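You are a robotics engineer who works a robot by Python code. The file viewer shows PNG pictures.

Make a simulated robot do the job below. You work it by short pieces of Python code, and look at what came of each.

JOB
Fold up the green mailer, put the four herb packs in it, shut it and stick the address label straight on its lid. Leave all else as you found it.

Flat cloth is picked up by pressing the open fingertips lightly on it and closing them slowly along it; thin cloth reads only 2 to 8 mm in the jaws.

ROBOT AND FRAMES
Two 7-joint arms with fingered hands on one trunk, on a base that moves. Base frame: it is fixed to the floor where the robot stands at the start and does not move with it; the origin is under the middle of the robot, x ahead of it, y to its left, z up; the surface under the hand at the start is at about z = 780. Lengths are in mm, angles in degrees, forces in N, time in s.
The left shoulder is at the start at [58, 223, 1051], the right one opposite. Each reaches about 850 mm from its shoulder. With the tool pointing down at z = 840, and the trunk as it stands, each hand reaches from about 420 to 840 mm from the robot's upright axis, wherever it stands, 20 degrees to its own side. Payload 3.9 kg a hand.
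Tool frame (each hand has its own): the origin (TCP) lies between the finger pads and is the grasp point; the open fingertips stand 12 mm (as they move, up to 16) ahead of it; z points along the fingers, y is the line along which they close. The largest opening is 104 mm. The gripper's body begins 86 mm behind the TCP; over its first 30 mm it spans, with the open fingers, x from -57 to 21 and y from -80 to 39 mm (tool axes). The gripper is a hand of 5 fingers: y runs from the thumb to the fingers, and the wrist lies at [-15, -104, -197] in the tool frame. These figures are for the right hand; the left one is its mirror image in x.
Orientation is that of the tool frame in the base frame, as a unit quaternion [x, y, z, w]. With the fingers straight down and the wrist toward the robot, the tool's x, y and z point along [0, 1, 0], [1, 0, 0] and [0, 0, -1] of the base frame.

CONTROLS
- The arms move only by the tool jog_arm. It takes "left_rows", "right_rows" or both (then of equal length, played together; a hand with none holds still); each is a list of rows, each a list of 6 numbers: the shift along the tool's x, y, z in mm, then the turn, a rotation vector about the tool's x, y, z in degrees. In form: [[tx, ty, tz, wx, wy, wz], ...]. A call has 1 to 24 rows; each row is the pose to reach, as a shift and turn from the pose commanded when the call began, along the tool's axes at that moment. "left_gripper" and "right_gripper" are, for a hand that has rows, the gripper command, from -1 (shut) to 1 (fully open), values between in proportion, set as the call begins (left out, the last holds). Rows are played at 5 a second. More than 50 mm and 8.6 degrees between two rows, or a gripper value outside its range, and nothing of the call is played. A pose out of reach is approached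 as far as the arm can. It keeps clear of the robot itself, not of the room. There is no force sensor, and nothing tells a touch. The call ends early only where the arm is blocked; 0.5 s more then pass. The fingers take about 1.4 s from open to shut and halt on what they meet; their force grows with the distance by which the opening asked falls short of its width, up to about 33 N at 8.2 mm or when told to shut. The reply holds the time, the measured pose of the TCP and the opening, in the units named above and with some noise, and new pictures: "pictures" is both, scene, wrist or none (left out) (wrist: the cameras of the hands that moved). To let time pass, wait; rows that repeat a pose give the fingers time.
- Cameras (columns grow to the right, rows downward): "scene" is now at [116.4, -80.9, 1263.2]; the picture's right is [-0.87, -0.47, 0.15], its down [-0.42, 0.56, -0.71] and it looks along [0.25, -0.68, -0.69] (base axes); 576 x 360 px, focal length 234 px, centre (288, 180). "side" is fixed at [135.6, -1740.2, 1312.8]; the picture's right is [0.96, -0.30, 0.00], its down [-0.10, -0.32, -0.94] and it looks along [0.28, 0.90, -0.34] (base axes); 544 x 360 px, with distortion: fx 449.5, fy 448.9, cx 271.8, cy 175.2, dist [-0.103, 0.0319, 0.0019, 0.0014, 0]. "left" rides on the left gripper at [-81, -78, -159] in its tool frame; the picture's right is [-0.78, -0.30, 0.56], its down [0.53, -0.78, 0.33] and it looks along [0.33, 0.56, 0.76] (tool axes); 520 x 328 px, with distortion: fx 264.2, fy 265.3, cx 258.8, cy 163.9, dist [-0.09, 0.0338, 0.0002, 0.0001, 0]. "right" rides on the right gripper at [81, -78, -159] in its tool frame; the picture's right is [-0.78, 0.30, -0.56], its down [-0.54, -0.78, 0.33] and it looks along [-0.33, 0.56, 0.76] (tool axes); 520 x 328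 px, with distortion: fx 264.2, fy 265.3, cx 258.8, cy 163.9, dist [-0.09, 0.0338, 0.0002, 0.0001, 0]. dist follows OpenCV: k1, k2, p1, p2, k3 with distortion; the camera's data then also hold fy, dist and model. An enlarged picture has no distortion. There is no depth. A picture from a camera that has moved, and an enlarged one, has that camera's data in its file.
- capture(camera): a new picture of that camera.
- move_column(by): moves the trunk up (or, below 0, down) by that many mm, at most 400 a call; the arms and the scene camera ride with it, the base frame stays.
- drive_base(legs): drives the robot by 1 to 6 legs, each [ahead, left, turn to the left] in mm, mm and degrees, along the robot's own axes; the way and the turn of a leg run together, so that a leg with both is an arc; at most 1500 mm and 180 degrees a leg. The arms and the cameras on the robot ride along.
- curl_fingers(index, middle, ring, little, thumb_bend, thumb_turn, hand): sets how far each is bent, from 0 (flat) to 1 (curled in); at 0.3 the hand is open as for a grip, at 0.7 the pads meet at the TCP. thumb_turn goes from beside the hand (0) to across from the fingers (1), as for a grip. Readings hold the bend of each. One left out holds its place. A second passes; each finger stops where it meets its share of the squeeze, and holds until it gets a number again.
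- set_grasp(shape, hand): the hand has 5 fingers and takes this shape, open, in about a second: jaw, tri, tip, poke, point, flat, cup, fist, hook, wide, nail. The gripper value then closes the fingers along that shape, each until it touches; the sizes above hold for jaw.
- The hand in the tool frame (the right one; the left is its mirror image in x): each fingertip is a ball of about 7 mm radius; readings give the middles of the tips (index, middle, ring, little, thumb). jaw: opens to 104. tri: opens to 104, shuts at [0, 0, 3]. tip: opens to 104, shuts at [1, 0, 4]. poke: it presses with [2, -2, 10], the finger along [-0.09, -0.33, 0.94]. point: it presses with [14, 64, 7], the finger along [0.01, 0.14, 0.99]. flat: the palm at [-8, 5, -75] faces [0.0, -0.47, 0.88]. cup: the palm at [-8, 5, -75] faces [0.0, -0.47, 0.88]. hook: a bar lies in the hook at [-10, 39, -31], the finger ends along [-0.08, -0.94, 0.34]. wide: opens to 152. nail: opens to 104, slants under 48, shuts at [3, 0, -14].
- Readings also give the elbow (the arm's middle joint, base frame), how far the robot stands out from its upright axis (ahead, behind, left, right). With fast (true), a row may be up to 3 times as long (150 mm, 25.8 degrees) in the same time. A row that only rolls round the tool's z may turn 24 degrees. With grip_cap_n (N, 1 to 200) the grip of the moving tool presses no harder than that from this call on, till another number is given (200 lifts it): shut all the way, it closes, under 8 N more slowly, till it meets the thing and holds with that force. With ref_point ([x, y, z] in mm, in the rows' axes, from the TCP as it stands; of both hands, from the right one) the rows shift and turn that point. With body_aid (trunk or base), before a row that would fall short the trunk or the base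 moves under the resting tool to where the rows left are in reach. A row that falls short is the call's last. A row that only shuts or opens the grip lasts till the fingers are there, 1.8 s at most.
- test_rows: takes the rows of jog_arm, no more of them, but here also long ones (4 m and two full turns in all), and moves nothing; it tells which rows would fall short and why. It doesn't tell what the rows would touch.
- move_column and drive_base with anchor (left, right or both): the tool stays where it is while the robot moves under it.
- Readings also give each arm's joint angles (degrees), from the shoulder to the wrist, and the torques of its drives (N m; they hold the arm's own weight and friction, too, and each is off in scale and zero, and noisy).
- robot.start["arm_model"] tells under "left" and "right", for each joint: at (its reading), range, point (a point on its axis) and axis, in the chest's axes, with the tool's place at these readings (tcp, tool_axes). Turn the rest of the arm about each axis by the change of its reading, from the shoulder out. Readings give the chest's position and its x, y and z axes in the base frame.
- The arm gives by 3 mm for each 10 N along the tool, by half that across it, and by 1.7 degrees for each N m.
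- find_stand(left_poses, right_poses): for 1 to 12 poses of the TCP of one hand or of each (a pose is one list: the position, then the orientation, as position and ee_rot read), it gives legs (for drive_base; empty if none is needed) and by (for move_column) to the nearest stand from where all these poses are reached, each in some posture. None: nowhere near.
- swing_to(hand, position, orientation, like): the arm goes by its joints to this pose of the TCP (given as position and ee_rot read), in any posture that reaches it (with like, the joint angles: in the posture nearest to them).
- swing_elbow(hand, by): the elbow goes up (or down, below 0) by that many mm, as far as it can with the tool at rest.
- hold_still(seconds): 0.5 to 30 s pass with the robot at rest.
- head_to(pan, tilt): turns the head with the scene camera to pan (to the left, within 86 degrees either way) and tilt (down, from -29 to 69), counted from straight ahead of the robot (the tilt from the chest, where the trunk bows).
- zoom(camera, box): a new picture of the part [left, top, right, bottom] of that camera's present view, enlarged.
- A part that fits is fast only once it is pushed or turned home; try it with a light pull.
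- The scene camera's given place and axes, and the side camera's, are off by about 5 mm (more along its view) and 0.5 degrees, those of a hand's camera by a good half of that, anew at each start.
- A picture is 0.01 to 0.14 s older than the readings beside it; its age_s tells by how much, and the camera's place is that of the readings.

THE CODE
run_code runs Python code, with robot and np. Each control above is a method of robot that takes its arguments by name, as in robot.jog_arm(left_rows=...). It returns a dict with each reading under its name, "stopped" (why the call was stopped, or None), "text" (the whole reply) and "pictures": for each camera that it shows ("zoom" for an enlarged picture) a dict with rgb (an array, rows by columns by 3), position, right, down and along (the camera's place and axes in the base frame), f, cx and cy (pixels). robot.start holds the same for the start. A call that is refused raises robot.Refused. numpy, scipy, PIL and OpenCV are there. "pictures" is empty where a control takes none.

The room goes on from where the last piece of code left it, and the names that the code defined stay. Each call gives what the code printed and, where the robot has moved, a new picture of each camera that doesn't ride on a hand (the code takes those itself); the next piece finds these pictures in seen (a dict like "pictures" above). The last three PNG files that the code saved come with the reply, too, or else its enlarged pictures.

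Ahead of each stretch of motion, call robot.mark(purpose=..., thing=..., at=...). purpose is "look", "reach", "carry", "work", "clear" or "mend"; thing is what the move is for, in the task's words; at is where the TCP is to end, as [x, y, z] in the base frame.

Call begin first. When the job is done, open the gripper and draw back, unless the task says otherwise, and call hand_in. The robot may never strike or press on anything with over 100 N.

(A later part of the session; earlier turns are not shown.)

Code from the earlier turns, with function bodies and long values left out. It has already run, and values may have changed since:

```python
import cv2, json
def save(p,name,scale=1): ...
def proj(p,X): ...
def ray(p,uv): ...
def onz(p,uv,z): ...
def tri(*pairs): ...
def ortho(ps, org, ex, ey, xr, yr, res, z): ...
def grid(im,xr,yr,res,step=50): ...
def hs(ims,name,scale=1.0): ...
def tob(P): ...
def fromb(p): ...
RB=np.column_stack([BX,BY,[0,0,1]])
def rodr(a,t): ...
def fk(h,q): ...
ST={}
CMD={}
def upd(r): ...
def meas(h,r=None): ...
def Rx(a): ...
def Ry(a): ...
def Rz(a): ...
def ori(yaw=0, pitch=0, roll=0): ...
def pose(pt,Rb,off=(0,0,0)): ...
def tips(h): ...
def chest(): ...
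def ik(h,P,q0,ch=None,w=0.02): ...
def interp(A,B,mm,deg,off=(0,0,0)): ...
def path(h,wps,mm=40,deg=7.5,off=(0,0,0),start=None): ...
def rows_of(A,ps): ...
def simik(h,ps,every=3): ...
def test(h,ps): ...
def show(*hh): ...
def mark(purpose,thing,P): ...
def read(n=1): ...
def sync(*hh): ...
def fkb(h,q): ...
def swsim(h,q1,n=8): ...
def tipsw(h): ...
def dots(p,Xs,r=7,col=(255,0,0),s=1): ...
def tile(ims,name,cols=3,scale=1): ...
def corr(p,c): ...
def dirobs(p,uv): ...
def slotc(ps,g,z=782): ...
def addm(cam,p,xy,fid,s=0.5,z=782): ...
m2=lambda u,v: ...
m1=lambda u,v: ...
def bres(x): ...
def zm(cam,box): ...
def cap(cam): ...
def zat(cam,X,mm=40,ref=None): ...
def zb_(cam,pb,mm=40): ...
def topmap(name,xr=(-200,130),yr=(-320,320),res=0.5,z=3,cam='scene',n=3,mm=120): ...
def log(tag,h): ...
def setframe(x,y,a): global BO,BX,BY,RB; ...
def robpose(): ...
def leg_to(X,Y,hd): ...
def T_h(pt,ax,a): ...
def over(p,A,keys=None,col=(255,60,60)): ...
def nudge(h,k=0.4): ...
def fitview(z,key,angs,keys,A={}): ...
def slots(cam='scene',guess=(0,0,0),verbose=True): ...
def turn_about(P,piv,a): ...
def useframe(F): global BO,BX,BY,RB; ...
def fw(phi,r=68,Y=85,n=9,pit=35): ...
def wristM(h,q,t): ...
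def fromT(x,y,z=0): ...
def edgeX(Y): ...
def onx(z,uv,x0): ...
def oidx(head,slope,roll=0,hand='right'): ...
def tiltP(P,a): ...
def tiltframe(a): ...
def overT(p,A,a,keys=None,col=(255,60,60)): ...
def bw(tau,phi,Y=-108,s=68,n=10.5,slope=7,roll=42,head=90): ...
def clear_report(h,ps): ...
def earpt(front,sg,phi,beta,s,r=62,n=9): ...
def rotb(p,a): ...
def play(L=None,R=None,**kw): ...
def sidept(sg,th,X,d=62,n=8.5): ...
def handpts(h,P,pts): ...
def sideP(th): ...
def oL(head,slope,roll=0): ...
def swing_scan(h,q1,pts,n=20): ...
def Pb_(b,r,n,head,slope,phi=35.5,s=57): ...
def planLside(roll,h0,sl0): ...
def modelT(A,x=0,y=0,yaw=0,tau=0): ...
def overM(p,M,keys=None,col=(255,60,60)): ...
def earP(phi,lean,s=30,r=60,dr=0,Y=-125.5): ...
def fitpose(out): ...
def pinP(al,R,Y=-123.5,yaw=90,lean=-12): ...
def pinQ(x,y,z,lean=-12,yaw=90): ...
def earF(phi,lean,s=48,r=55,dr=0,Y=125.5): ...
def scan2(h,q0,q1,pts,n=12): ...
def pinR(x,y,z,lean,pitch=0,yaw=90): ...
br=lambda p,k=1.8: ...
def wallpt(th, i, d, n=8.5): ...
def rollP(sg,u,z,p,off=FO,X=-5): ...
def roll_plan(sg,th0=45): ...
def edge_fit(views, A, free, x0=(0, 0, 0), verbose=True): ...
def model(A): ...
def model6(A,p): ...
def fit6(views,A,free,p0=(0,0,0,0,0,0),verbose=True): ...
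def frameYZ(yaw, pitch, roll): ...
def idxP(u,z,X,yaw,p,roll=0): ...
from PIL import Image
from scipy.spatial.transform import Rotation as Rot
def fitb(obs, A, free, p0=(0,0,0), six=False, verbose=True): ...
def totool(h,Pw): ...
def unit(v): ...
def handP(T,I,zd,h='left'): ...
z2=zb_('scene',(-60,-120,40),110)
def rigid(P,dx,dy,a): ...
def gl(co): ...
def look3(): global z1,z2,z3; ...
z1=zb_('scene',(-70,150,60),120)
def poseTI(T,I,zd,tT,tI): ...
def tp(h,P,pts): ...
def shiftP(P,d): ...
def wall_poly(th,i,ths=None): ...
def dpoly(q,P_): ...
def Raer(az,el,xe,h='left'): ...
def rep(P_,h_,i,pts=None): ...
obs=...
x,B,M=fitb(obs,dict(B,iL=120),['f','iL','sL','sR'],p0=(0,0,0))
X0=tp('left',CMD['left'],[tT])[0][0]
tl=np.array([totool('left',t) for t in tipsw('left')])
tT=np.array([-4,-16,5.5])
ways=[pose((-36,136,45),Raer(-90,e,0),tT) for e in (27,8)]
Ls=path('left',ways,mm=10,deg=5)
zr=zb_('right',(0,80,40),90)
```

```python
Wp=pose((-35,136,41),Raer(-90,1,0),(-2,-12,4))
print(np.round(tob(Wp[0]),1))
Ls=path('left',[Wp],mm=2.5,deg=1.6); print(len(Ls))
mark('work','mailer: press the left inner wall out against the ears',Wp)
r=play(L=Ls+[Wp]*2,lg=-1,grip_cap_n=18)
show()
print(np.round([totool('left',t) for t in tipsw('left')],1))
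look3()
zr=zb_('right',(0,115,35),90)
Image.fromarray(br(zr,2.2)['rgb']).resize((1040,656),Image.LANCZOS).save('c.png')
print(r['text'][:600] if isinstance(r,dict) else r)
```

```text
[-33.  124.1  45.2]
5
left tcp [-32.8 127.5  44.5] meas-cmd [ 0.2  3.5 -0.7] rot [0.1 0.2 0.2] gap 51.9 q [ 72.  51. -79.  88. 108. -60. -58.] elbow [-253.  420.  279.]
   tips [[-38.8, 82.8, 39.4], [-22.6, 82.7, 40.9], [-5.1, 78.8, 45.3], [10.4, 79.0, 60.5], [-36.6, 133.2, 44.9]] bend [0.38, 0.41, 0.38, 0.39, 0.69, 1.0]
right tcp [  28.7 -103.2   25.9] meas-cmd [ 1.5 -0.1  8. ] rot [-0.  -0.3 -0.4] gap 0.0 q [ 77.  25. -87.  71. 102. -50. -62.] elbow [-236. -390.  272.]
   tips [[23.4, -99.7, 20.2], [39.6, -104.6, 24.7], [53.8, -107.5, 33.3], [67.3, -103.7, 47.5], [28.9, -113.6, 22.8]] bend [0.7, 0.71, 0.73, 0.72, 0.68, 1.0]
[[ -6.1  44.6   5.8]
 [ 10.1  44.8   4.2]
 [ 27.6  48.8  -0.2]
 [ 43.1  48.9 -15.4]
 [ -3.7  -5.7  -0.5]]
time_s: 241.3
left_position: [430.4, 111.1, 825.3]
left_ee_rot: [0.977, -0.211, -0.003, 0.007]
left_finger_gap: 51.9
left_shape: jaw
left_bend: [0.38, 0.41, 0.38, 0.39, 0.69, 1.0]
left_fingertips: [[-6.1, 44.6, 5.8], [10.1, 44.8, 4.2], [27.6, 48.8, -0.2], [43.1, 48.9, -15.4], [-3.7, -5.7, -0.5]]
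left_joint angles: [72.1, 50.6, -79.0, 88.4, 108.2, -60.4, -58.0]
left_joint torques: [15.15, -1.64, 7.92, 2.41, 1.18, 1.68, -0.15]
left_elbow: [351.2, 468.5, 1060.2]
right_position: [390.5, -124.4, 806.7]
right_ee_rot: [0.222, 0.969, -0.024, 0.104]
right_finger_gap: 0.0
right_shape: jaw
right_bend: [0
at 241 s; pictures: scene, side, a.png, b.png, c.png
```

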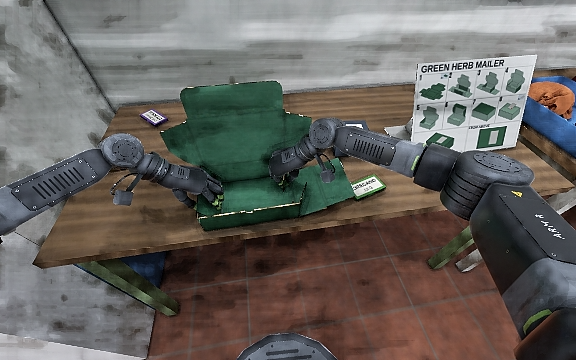

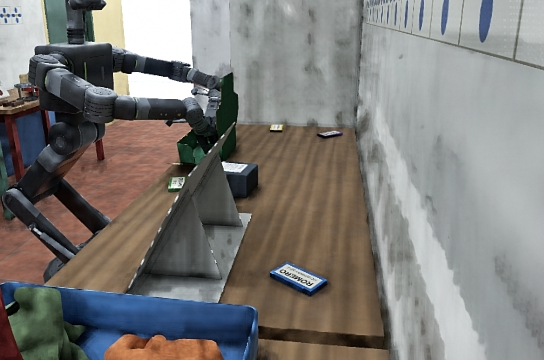

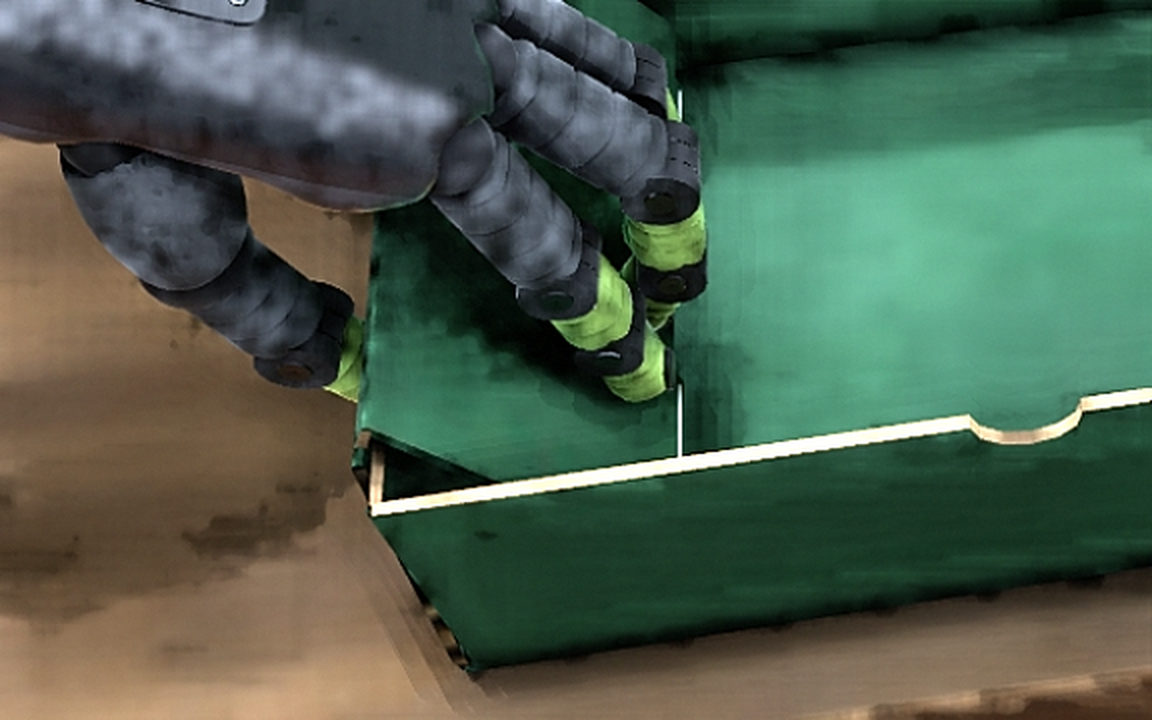

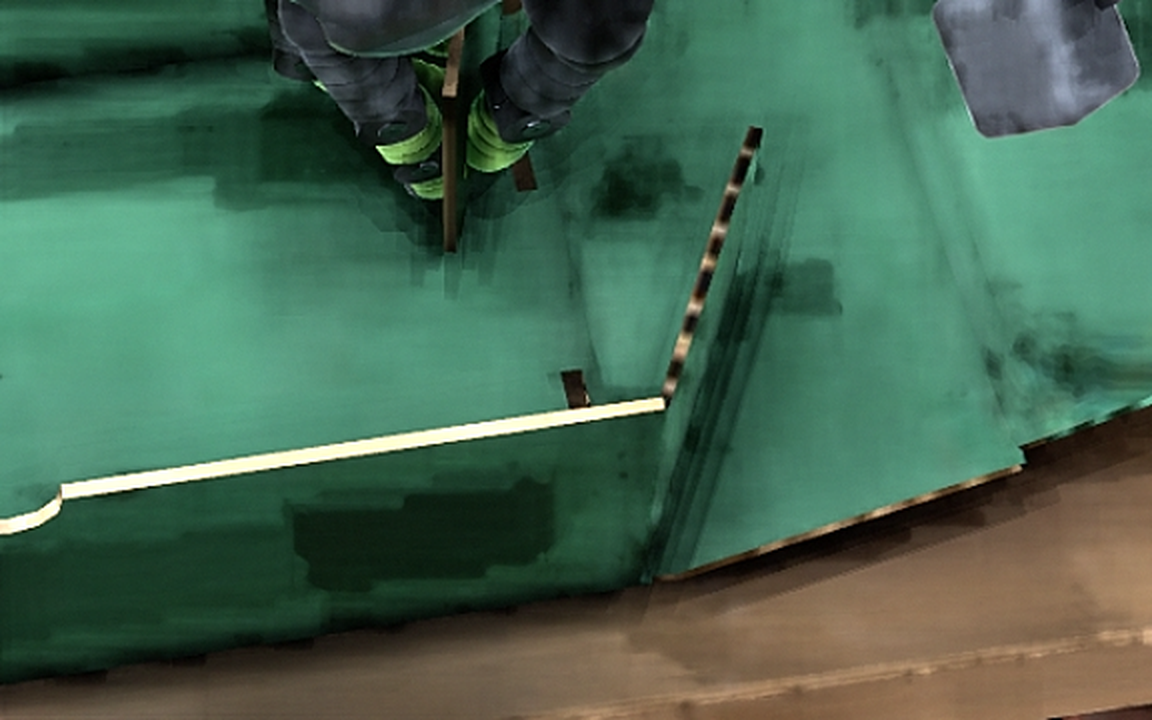

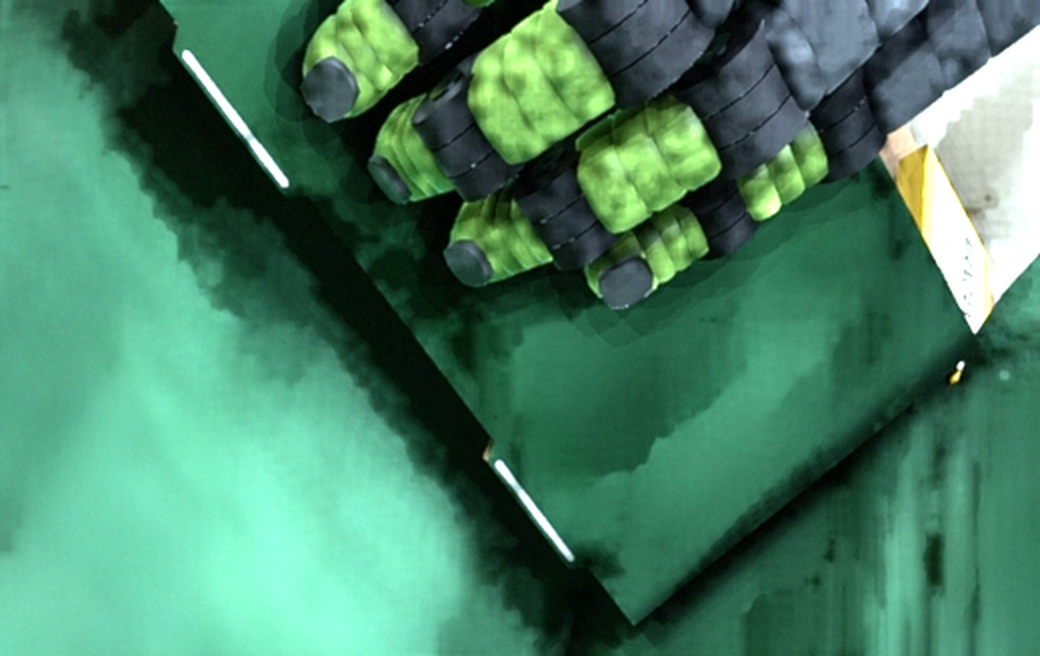

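```python
r=play(L=[CMD['left']]*5,lg=-1,grip_cap_n=30)
show()
print(np.round([totool('left',t) for t in tipsw('left')],1))
look3()
zr=zb_('right',(0,115,35),90)
Image.fromarray(br(zr,2.2)['rgb']).resize((1040,656),Image.LANCZOS).save('c.png')
```

```text
left tcp [-33.3 128.6  43.4] meas-cmd [-0.3  4.6 -1.8] rot [0.2 0.3 0.2] gap 45.1 q [ 72.  51. -79.  88. 108. -60. -58.] elbow [-253.  420.  279.]
   tips [[-38.9, 86.7, 37.0], [-21.8, 87.7, 39.9], [-6.4, 82.1, 44.9], [10.0, 83.3, 57.9], [-36.2, 130.3, 42.8]] bend [0.42, 0.44, 0.4, 0.41, 0.72, 1.0]
right tcp [  28.9 -103.6   25.2] meas-cmd [ 1.7 -0.4  7.3] rot [-0.  -0.3 -0.5] gap 0.0 q [ 77.  25. -87.  71. 102. -50. -62.] elbow [-239. -392.  272.]
   tips [[23.6, -100.1, 19.5], [39.7, -105.0, 24.0], [54.0, -107.9, 32.6], [67.5, -104.1, 46.8], [29.1, -113.9, 22.1]] bend [0.7, 0.72, 0.73, 0.72, 0.68, 1.0]
[[ -5.6  41.8   7. ]
 [ 11.4  40.9   4. ]
 [ 26.8  46.6  -1. ]
 [ 43.1  45.7 -14.1]
 [ -2.8  -1.7   0.6]]
at 243 s; pictures: scene, side, a.png, b.png, c.png
```

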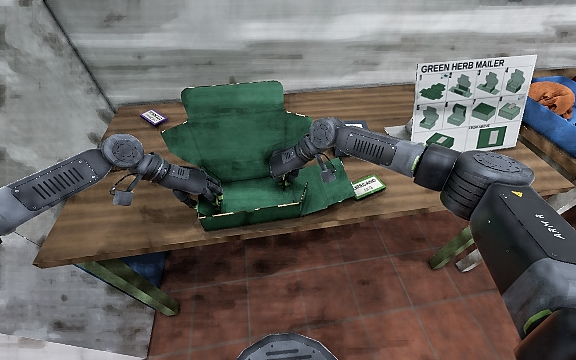

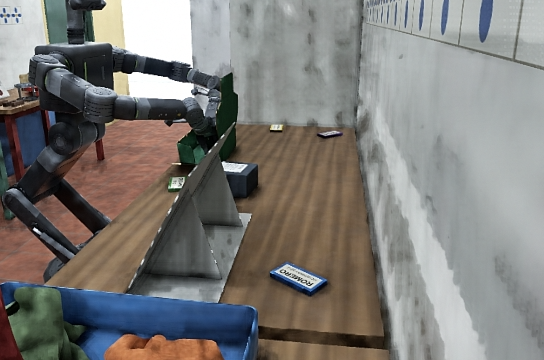

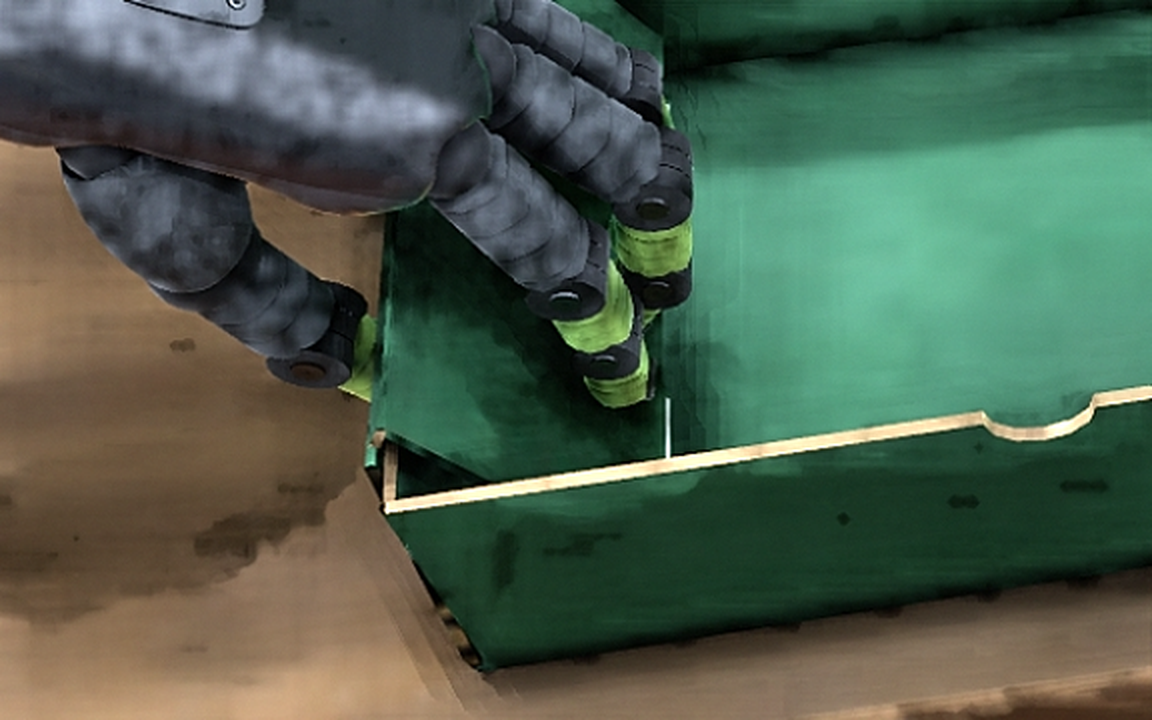

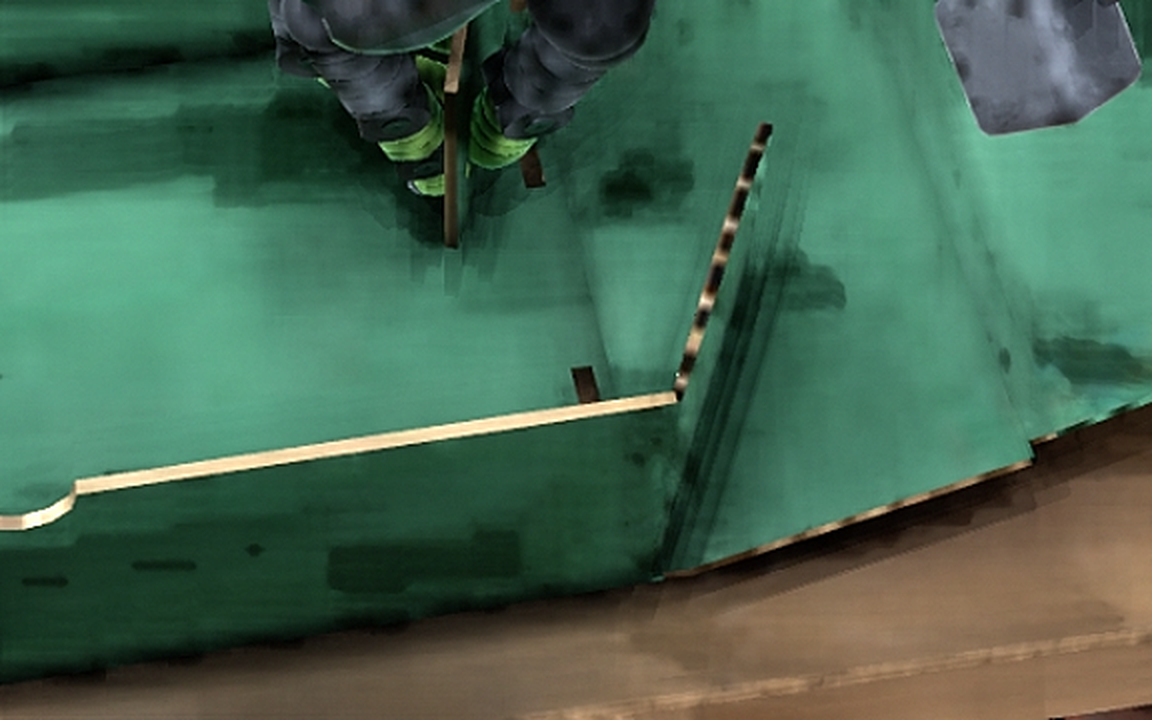

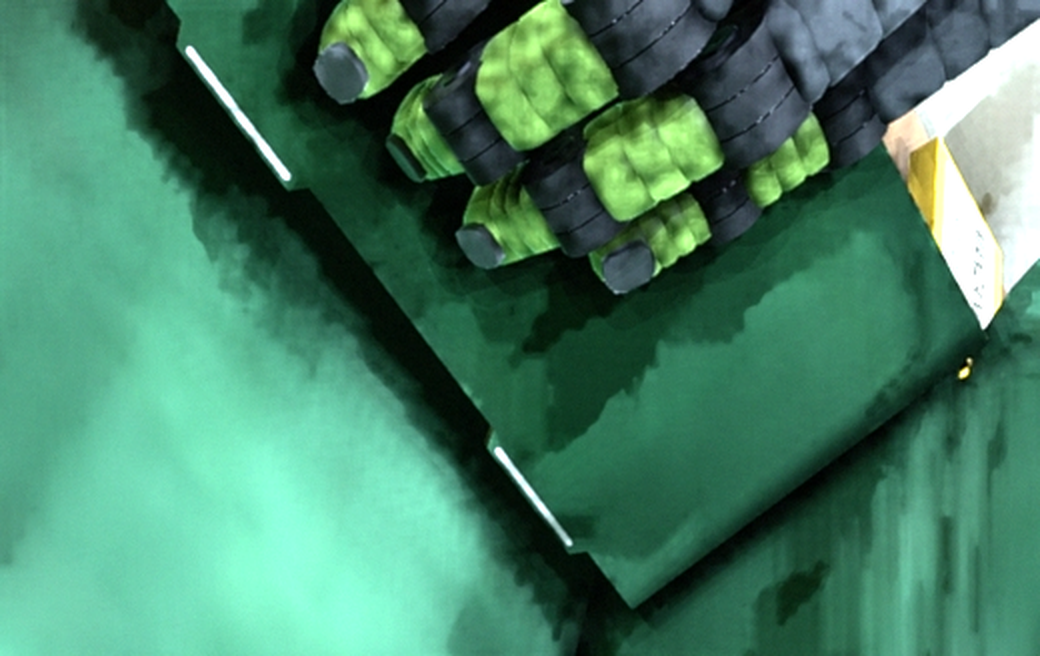

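```python
upd(robot.curl_fingers(index=0.7,middle=0.7,ring=0.7,little=0.7,hand='left'))
show()
print(np.round([totool('left',t) for t in tipsw('left')],1))
look3()
zr=zb_('right',(0,115,35),90)
Image.fromarray(br(zr,2.2)['rgb']).resize((1040,656),Image.LANCZOS).save('c.png')
```

```text
left tcp [-34.4 124.9  45.9] meas-cmd [-1.4  0.8  0.7] rot [ 0.2  0.3 -1.7] gap 28.3 q [ 72.  50. -79.  88. 109. -61. -59.] elbow [-249.  418.  276.]
   tips [[-41.7, 87.4, 41.1], [-24.5, 90.3, 41.0], [-0.2, 92.5, 42.1], [15.4, 100.9, 55.5], [-35.0, 131.2, 43.9]] bend [0.46, 0.49, 0.5, 0.55, 0.71, 1.0]
right tcp [  28.3 -104.4   26. ] meas-cmd [ 1.1 -1.2  8.1] rot [-0.  -0.3 -0.5] gap 0.0 q [ 77.  25. -87.  71. 102. -50. -62.] elbow [-239. -392.  272.]
   tips [[23.1, -100.9, 20.3], [39.2, -105.8, 24.8], [53.4, -108.7, 33.4], [66.9, -104.9, 47.6], [28.5, -114.7, 22.9]] bend [0.7, 0.71, 0.73, 0.72, 0.68, 1.0]
[[-6.2 37.6  5.3]
 [10.9 34.2  5.3]
 [35.1 31.3  4. ]
 [50.4 22.6 -9.6]
 [-0.8 -6.3  1.9]]
at 244 s; pictures: scene, side, a.png, b.png, c.png
```

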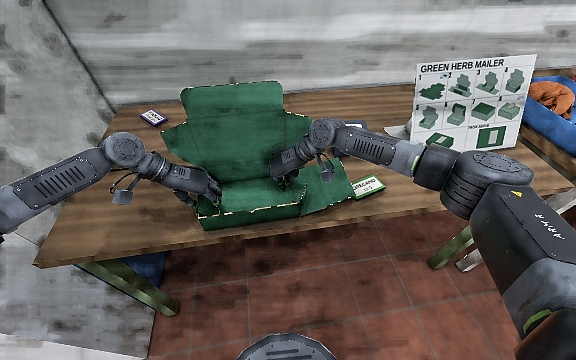

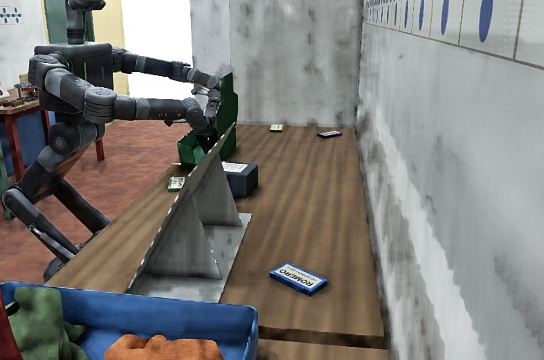

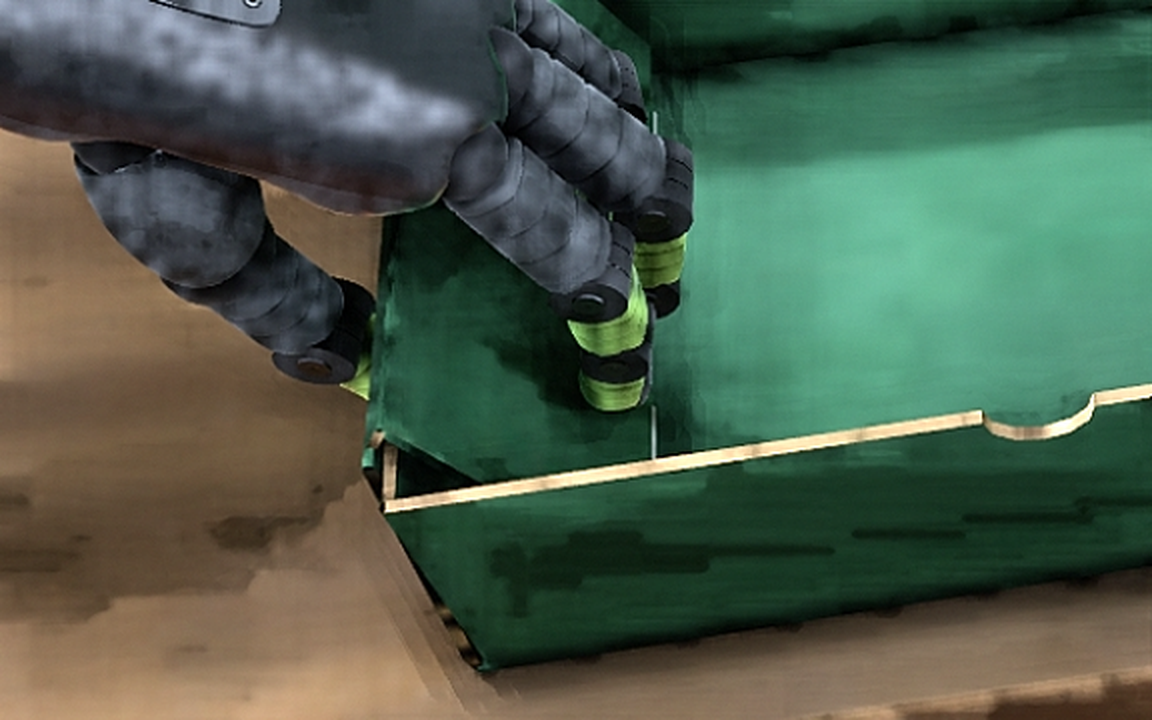

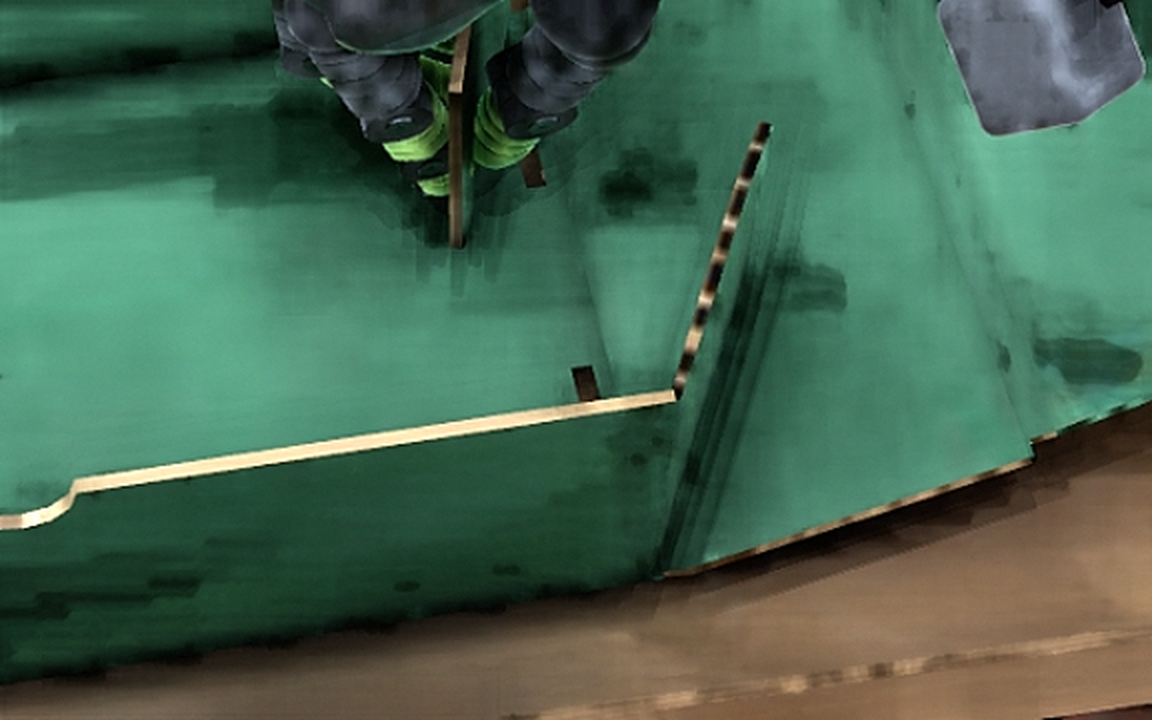

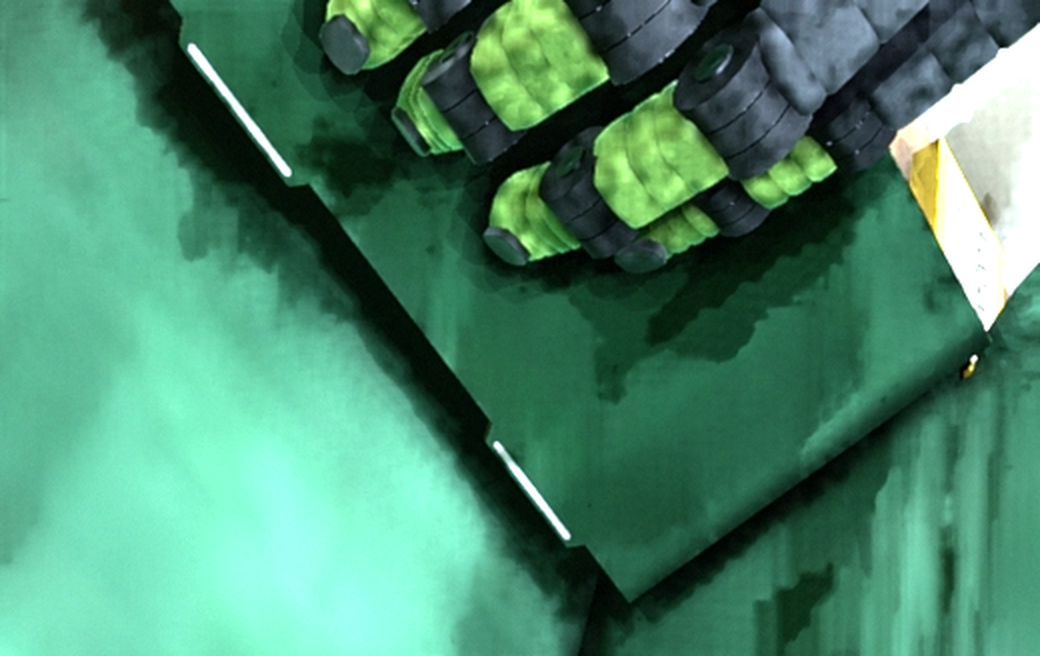

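```python
za=zb_('scene',(-82,115,75),28); zb=zb_('left',(-80,112,70),35); zc=zb_('right',(78,110,65),40); zd=zb_('scene',(78,112,70),35)
ims=[cv2.resize(br(q,2.0)['rgb'],(780,490),interpolation=cv2.INTER_CUBIC) for q in (za,zb,zc,zd)]
Image.fromarray(np.vstack([np.hstack(ims[:2]),np.hstack(ims[2:])])).save('a.png')
obs=[(z2,'slot',8,(536,186)),(z2,'slot',9,(582,367)),(z2,'f',1,(676,396)),(z2,'sR',3,(1030,458)),(z2,'sR',0,(655,578)),
     (z1,'f',2,(388,508)),(z1,'sL',3,(368,465)),(z1,'f',3,(484,668)),(zr,'iL',2,(630,600)),(zr,'iL',4,(572,548)),(zr,'iL',5,(490,443))]
x,B,M=fitb(obs,dict(B,iL=150),['f','iL','sL','sR'],p0=(0,0,0))
```

```text
pose [-0.9 -3.6  1.1] {'f': np.float64(82.7), 'iL': np.float64(149.3), 'sL': np.float64(85.8), 'sR': np.float64(16.8)}
res [[-0.8, -0.5], [-0.6, 0.0], [0.1, -0.6], [-0.1, 0.0], [1.3, 0.0], [-1.4, 0.5], [-6.5, 2.3], [1.6, -0.1], [-0.1, 2.9], [-1.8, 0.3], [-0.8, 1.4]]
at 244 s; pictures: a.png
```

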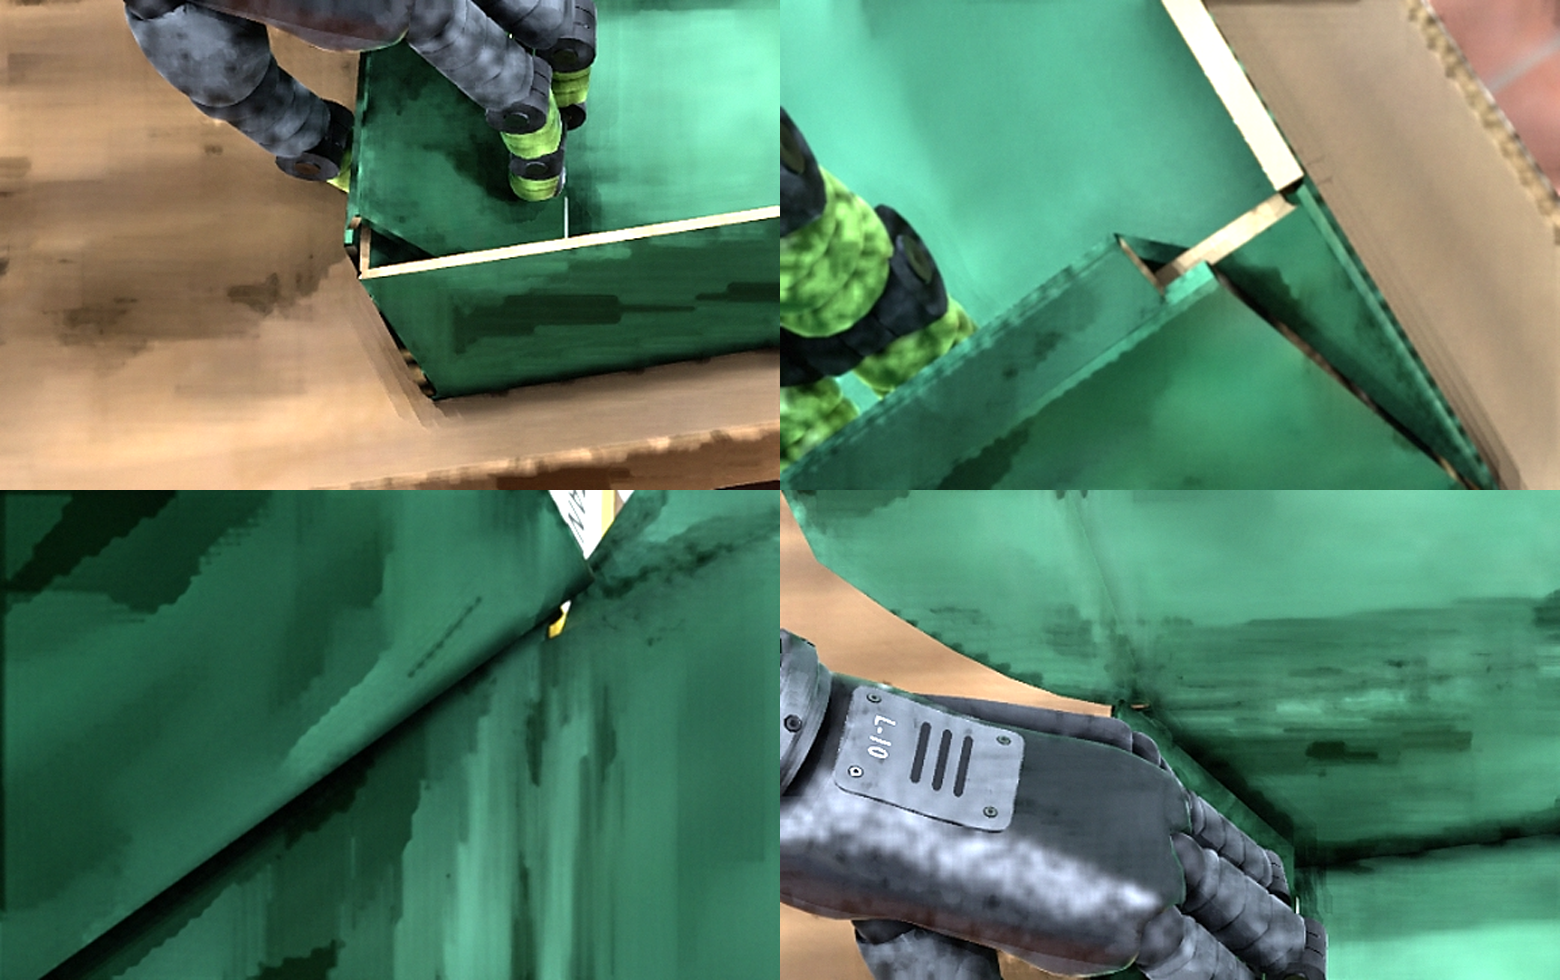

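```python
setframe(*x[:3])
def onplane(p,uv,ax,val):
    o,d=ray(p,uv) if isinstance(ray(p,uv),tuple) else (np.array(p['position']),ray(p,uv))
    o=tob(o); d=RB.T@d; t=(val-o[ax])/d[ax]; return np.round(o+t*d,1)
print('back low corner',onplane(zr,(315,300),0,76),'back tab',onplane(zr,(286,274),0,58),onplane(zr,(245,221.5),0,28), 'top back',onplane(zr,(989/2,338/2),0,79))
s=520/780
for nm,uv,X in [('outer top outer',(1215-780,275),-83),('outer top inner',(1203-780,262),-83),('spine root',(1163-780,288),-79),('spine tip',(1118-780,238),-79),('panel edge',(1190-780,248),-78.5)]:
    print(nm,onplane(zb,(uv[0]*s,uv[1]*328/490),0,X))
X,e=tri((z1,(654/2,405/2)),(zr,(290/2,176/2))); print('front tab back end',np.round(tob(X),1),e)
show()
print(ST['left_joint torques'])
```

```text
back low corner [76.  85.8 20.2] back tab [58.  83.1 18.6] [28.  77.8 21.5] top back [ 79.  122.2  90.2]
outer top outer [-83.  133.7  86.5]
outer top inner [-83.  133.1  88. ]
spine root [-79.  132.3  87. ]
spine tip [-79.  129.6  92.2]
panel edge [-78.5 118.1  69.1]
front tab back end [-28.7  88.2  15.8] [1.1, 1.1]
left tcp [-31.1 129.1  45.9] meas-cmd [-1.4  0.8  0.7] rot [ 0.2  0.3 -1.7] gap 28.3 q [ 72.  50. -79.  88. 109. -61. -59.] elbow [-240.  426.  276.]
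   tips [[-39.1, 91.7, 41.1], [-21.9, 94.3, 41.0], [2.4, 96.1, 42.1], [18.2, 104.2, 55.5], [-31.6, 135.4, 43.9]] bend [0.46, 0.49, 0.5, 0.55, 0.71, 1.0]
right tcp [  27.4 -101.3   26. ] meas-cmd [ 1.1 -1.2  8.1] rot [-0.  -0.3 -0.5] gap 0.0 q [ 77.  25. -87.  71. 102. -50. -62.] elbow [-245. -384.  272.]
   tips [[22.2, -97.7, 20.3], [38.2, -102.9, 24.8], [52.4, -106.1, 33.4], [65.9, -102.6, 47.6], [27.4, -111.6, 22.9]] bend [0.7, 0.71, 0.73, 0.72, 0.68, 1.0]
[15.52, 0.7, 7.34, -0.43, 0.37, 1.97, 0.37]
at 244 s; pictures: none, as the robot has not moved
```

```python
def gam(p,g=0.5):
    a=p['rgb'].astype(float)/255; return (np.clip(a,0,1)**g*255).astype(np.uint8)
def zpx(cam,pb,w):
    p=cap(cam); u,v=np.array(proj(p,fromb(pb))).ravel()[:2]; H,W=p['rgb'].shape[:2]; hh=w*H/W
    l=min(max(0,u-w/2),W-w); t=min(max(0,v-hh/2),H-hh)
    return zm(cam,[int(l),int(t),int(l+w),int(t+hh)])
za=zpx('scene',(-80,122,80),40); zb=zpx('left',(-80,120,80),80); zc=zpx('right',(10,95,10),200); zd=zpx('side',(-40,100,50),80)
ims=[cv2.resize(gam(q,0.55),(780,490),interpolation=cv2.INTER_CUBIC) for q in (za,zb,zc,zd)]
Image.fromarray(np.vstack([np.hstack(ims[:2]),np.hstack(ims[2:])])).save('a.png')
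print([q['f'] for q in (za,zb,zc,zd)])
```

```text
[3370.4, 1705.3, 650.6, 2998.6]
at 244 s; pictures: a.png
```

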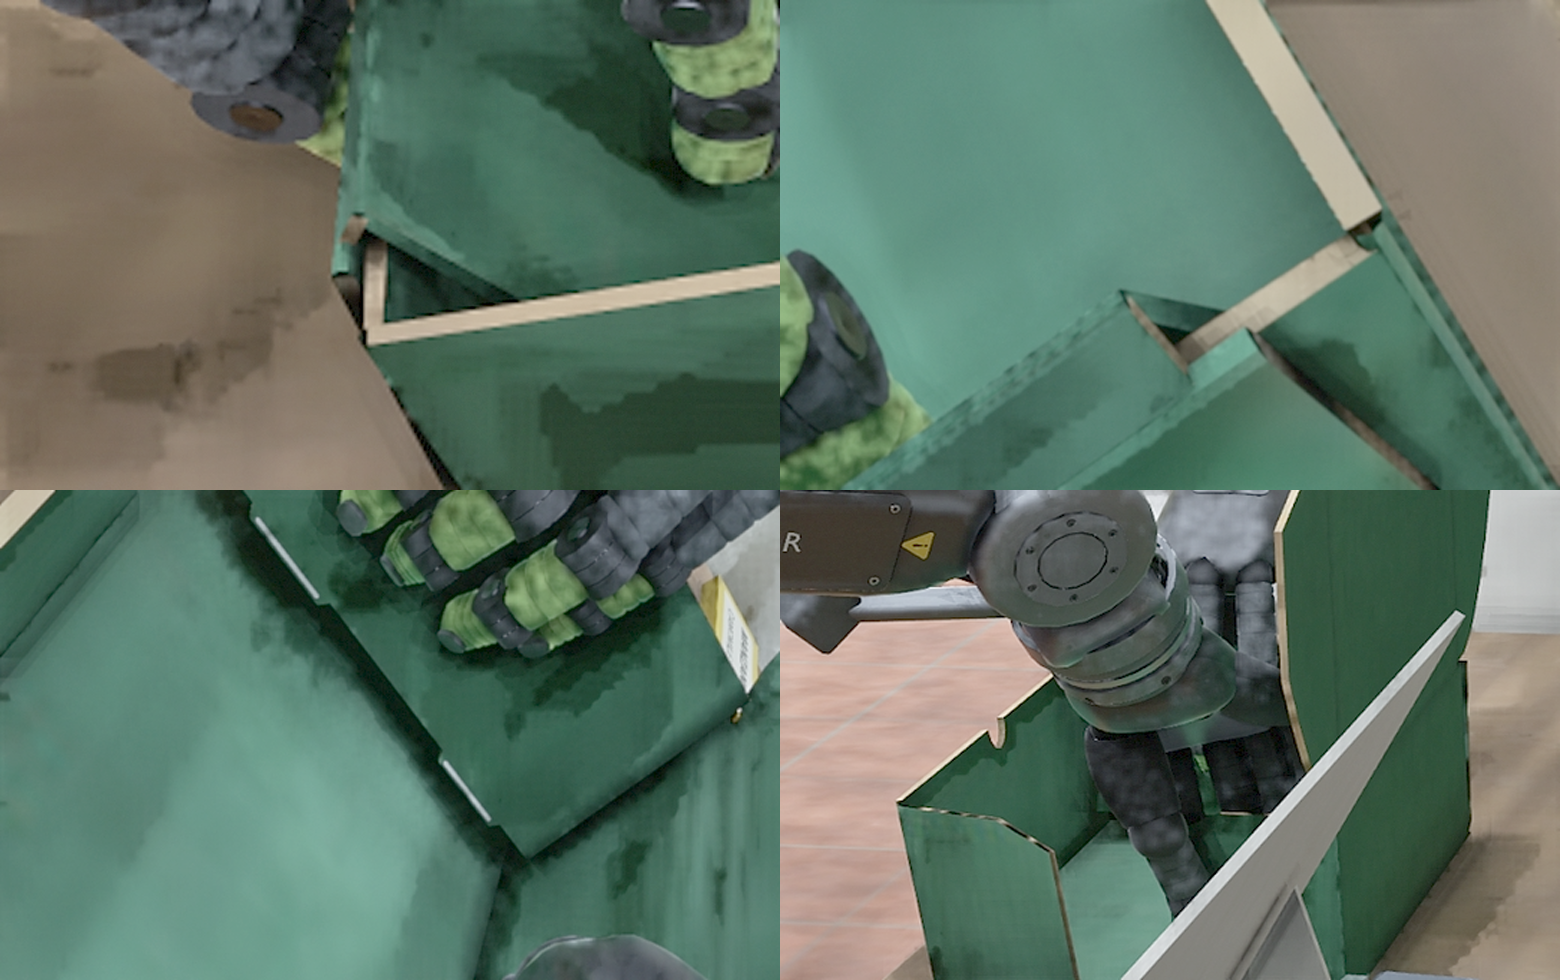

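```python
def rot_about(P,piv,axis,deg):
    Q=RB@Rot.from_rotvec(np.radians(deg)*unit(axis)).as_matrix()@RB.T; c=fromb(piv)
    return (c+Q@(P[0]-c),Q@P[1])
Tc=tob(CMD['left'][0]+CMD['left'][1]@np.array([-1,-7,2.0])); print(Tc)
Wr=shiftP(rot_about(CMD['left'],Tc,(1,0,0),11),(0,0,-3))
print(tp('left',CMD['left'],[(11,34,5),(15,-104,-197)]),tp('left',Wr,[(11,34,5),(15,-104,-197)]))
Ls=path('left',[Wr],mm=3,deg=2)
mark('work','mailer: press the left inner wall out and its top down',Wr)
r=play(L=Ls+[Wr])
show()
print(np.round([totool('left',t) for t in tipsw('left')],1))
def lookL():
    global za,zb,zc,zd
    za=zpx('scene',(-80,110,60),60); zb=zpx('left',(-80,120,80),110); zc=zpx('right',(10,110,20),200); zd=zpx('scene',(0,0,40),200)
    ims=[cv2.resize(gam(q,0.6),(780,490),interpolation=cv2.INTER_CUBIC) for q in (za,zb,zc,zd)]
    Image.fromarray(np.vstack([np.hstack(ims[:2]),np.hstack(ims[2:])])).save('a.png')
lookL()
```

```text
[-30.60610166 135.22351028  43.08695742]
[[-19.0, 94.0, 41.0], [-13.0, 235.0, 240.0]] [[-19.0, 95.0, 30.0], [-13.0, 196.0, 253.0]]
left tcp [-30.8 128.6  46.7] meas-cmd [-1.   0.6  5.9] rot [-0.7 -0.6 -1.6] gap 29.8 q [ 77.  47. -83.  90.  99. -65. -49.] elbow [-225.  410.  289.]
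   tips [[-38.5, 92.6, 35.4], [-20.3, 98.2, 37.0], [2.8, 100.1, 38.4], [17.3, 105.2, 53.3], [-31.8, 136.0, 45.0]] bend [0.46, 0.51, 0.51, 0.58, 0.7, 1.0]
right tcp [  27.2 -101.5   26. ] meas-cmd [ 1.  -1.4  8.1] rot [ 0.1 -0.3 -0.5] gap 0.0 q [ 77.  25. -87.  71. 102. -50. -63.] elbow [-243. -384.  270.]
   tips [[22.1, -97.9, 20.3], [38.1, -103.1, 24.8], [52.2, -106.3, 33.4], [65.8, -102.8, 47.6], [27.3, -111.8, 22.9]] bend [0.7, 0.71, 0.73, 0.72, 0.68, 1.0]
[[-6.2 37.6  5.3]
 [11.8 31.   4.9]
 [34.8 27.9  4.1]
 [49.1 19.8 -9.5]
 [-1.4 -7.   2.9]]
at 245 s; pictures: scene, side, a.png
```

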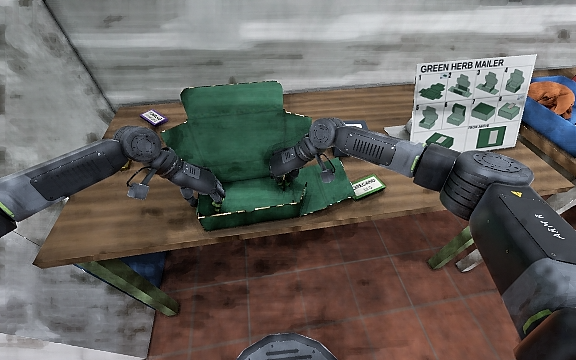

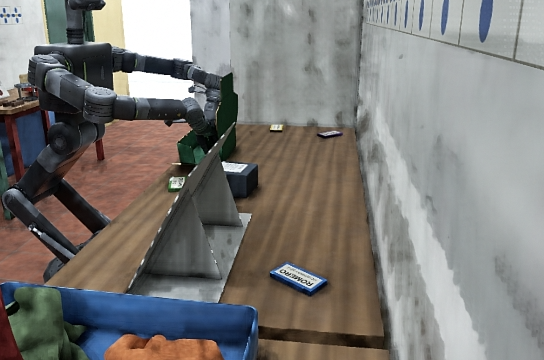

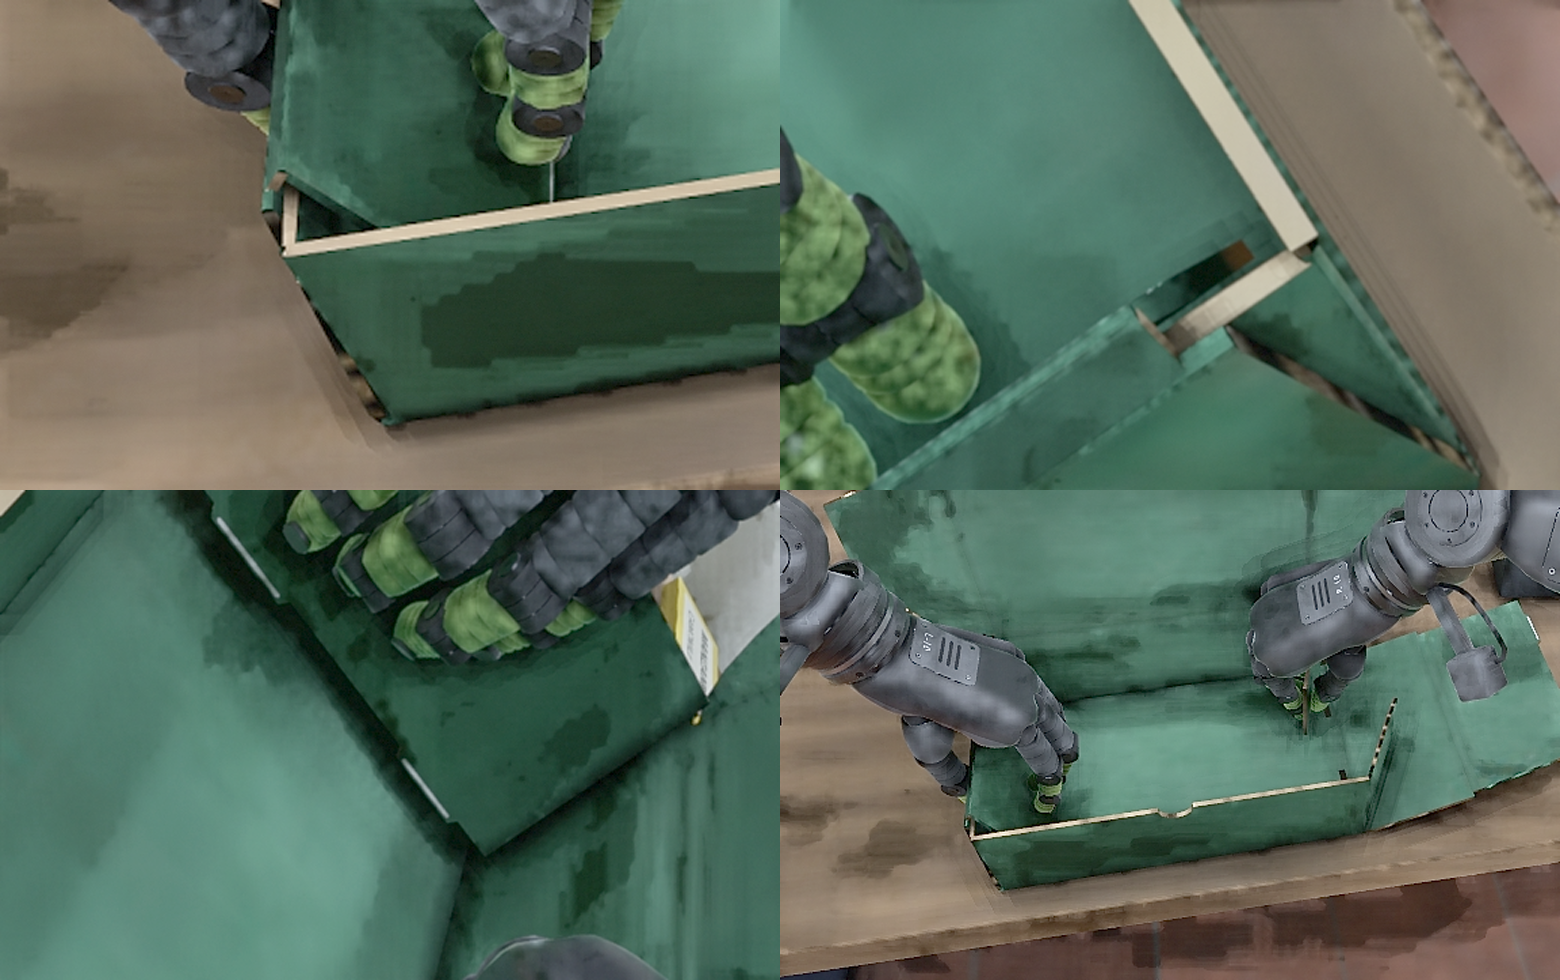

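```python
Tc=tob(CMD['left'][0]+CMD['left'][1]@np.array([-1,-7,2.0])); print(Tc)
Wr=shiftP(rot_about(CMD['left'],Tc,(1,0,0),12),(0,0,1))
Ls=path('left',[Wr],mm=3,deg=2)
simik('left',Ls,3)
mark('work','mailer: press the left inner wall out and its top down',Wr)
r=play(L=Ls)
show()
upd(robot.curl_fingers(index=0.72,middle=0.72,ring=0.72,little=0.72,hand='left'))
show()
print(np.round([totool('left',t) for t in tipsw('left')],1))
lookL()
```

```text
[-30.60610166 135.22351028  40.08695742]
0 [ 78.  45. -85.  89.  97. -66. -46.] 0.0 elbow [-220.  406.  292.] wrist [-13. 189. 255.]
3 [ 80.  42. -87.  89.  93. -69. -41.] 0.0 elbow [-210.  393.  298.] wrist [-13. 166. 260.]
5 [ 81.  40. -89.  89.  90. -71. -39.] 0.0 elbow [-203.  383.  302.] wrist [-13. 151. 262.]
left tcp [-29.8 124.9  46.9] meas-cmd [-0.1 -3.   6.6] rot [-1.9 -1.  -1.3] gap 31.0 q [ 82.  42. -88.  90.  92. -70. -41.] elbow [-207.  385.  307.]
   tips [[-37.2, 91.7, 28.9], [-20.0, 96.4, 31.4], [4.3, 98.7, 34.8], [16.7, 104.7, 49.6], [-31.8, 133.1, 46.5]] bend [0.46, 0.5, 0.52, 0.61, 0.69, 1.0]
right tcp [  27.2 -101.5   26. ] meas-cmd [ 1.  -1.4  8.1] rot [ 0.  -0.5 -0.4] gap 0.0 q [ 77.  25. -87.  70. 102. -50. -63.] elbow [-244. -383.  271.]
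   tips [[22.1, -97.9, 20.3], [38.1, -103.0, 24.8], [52.2, -106.2, 33.5], [65.7, -102.7, 47.7], [27.3, -111.8, 22.9]] bend [0.7, 0.71, 0.73, 0.72, 0.68, 1.0]
left tcp [-29.4 126.9  46.7] meas-cmd [ 0.4 -1.1  6.4] rot [-1.7 -0.6 -0.3] gap 26.0 q [ 82.  42. -89.  90.  92. -70. -40.] elbow [-203.  388.  308.]
   tips [[-40.1, 98.8, 28.6], [-19.9, 97.4, 30.4], [-1.7, 95.4, 34.7], [15.1, 106.2, 50.4], [-32.2, 135.0, 46.5]] bend [0.48, 0.5, 0.5, 0.63, 0.69, 1.0]
right tcp [  27.3 -101.4   26. ] meas-cmd [ 1.  -1.3  8.1] rot [-0.  -0.4 -0.4] gap 0.0 q [ 77.  25. -87.  70. 102. -50. -63.] elbow [-243. -384.  270.]
   tips [[22.1, -97.7, 20.3], [38.1, -102.9, 24.8], [52.3, -106.1, 33.5], [65.8, -102.5, 47.7], [27.3, -111.7, 22.9]] bend [0.7, 0.71, 0.73, 0.72, 0.68, 1.0]
[[-10.2  32.8   7.1]
 [ 10.1  33.1   5.2]
 [ 28.3  33.1   0.7]
 [ 45.   17.2 -10.1]
 [ -3.   -7.5   3. ]]
at 248 s; pictures: scene, side, a.png
```

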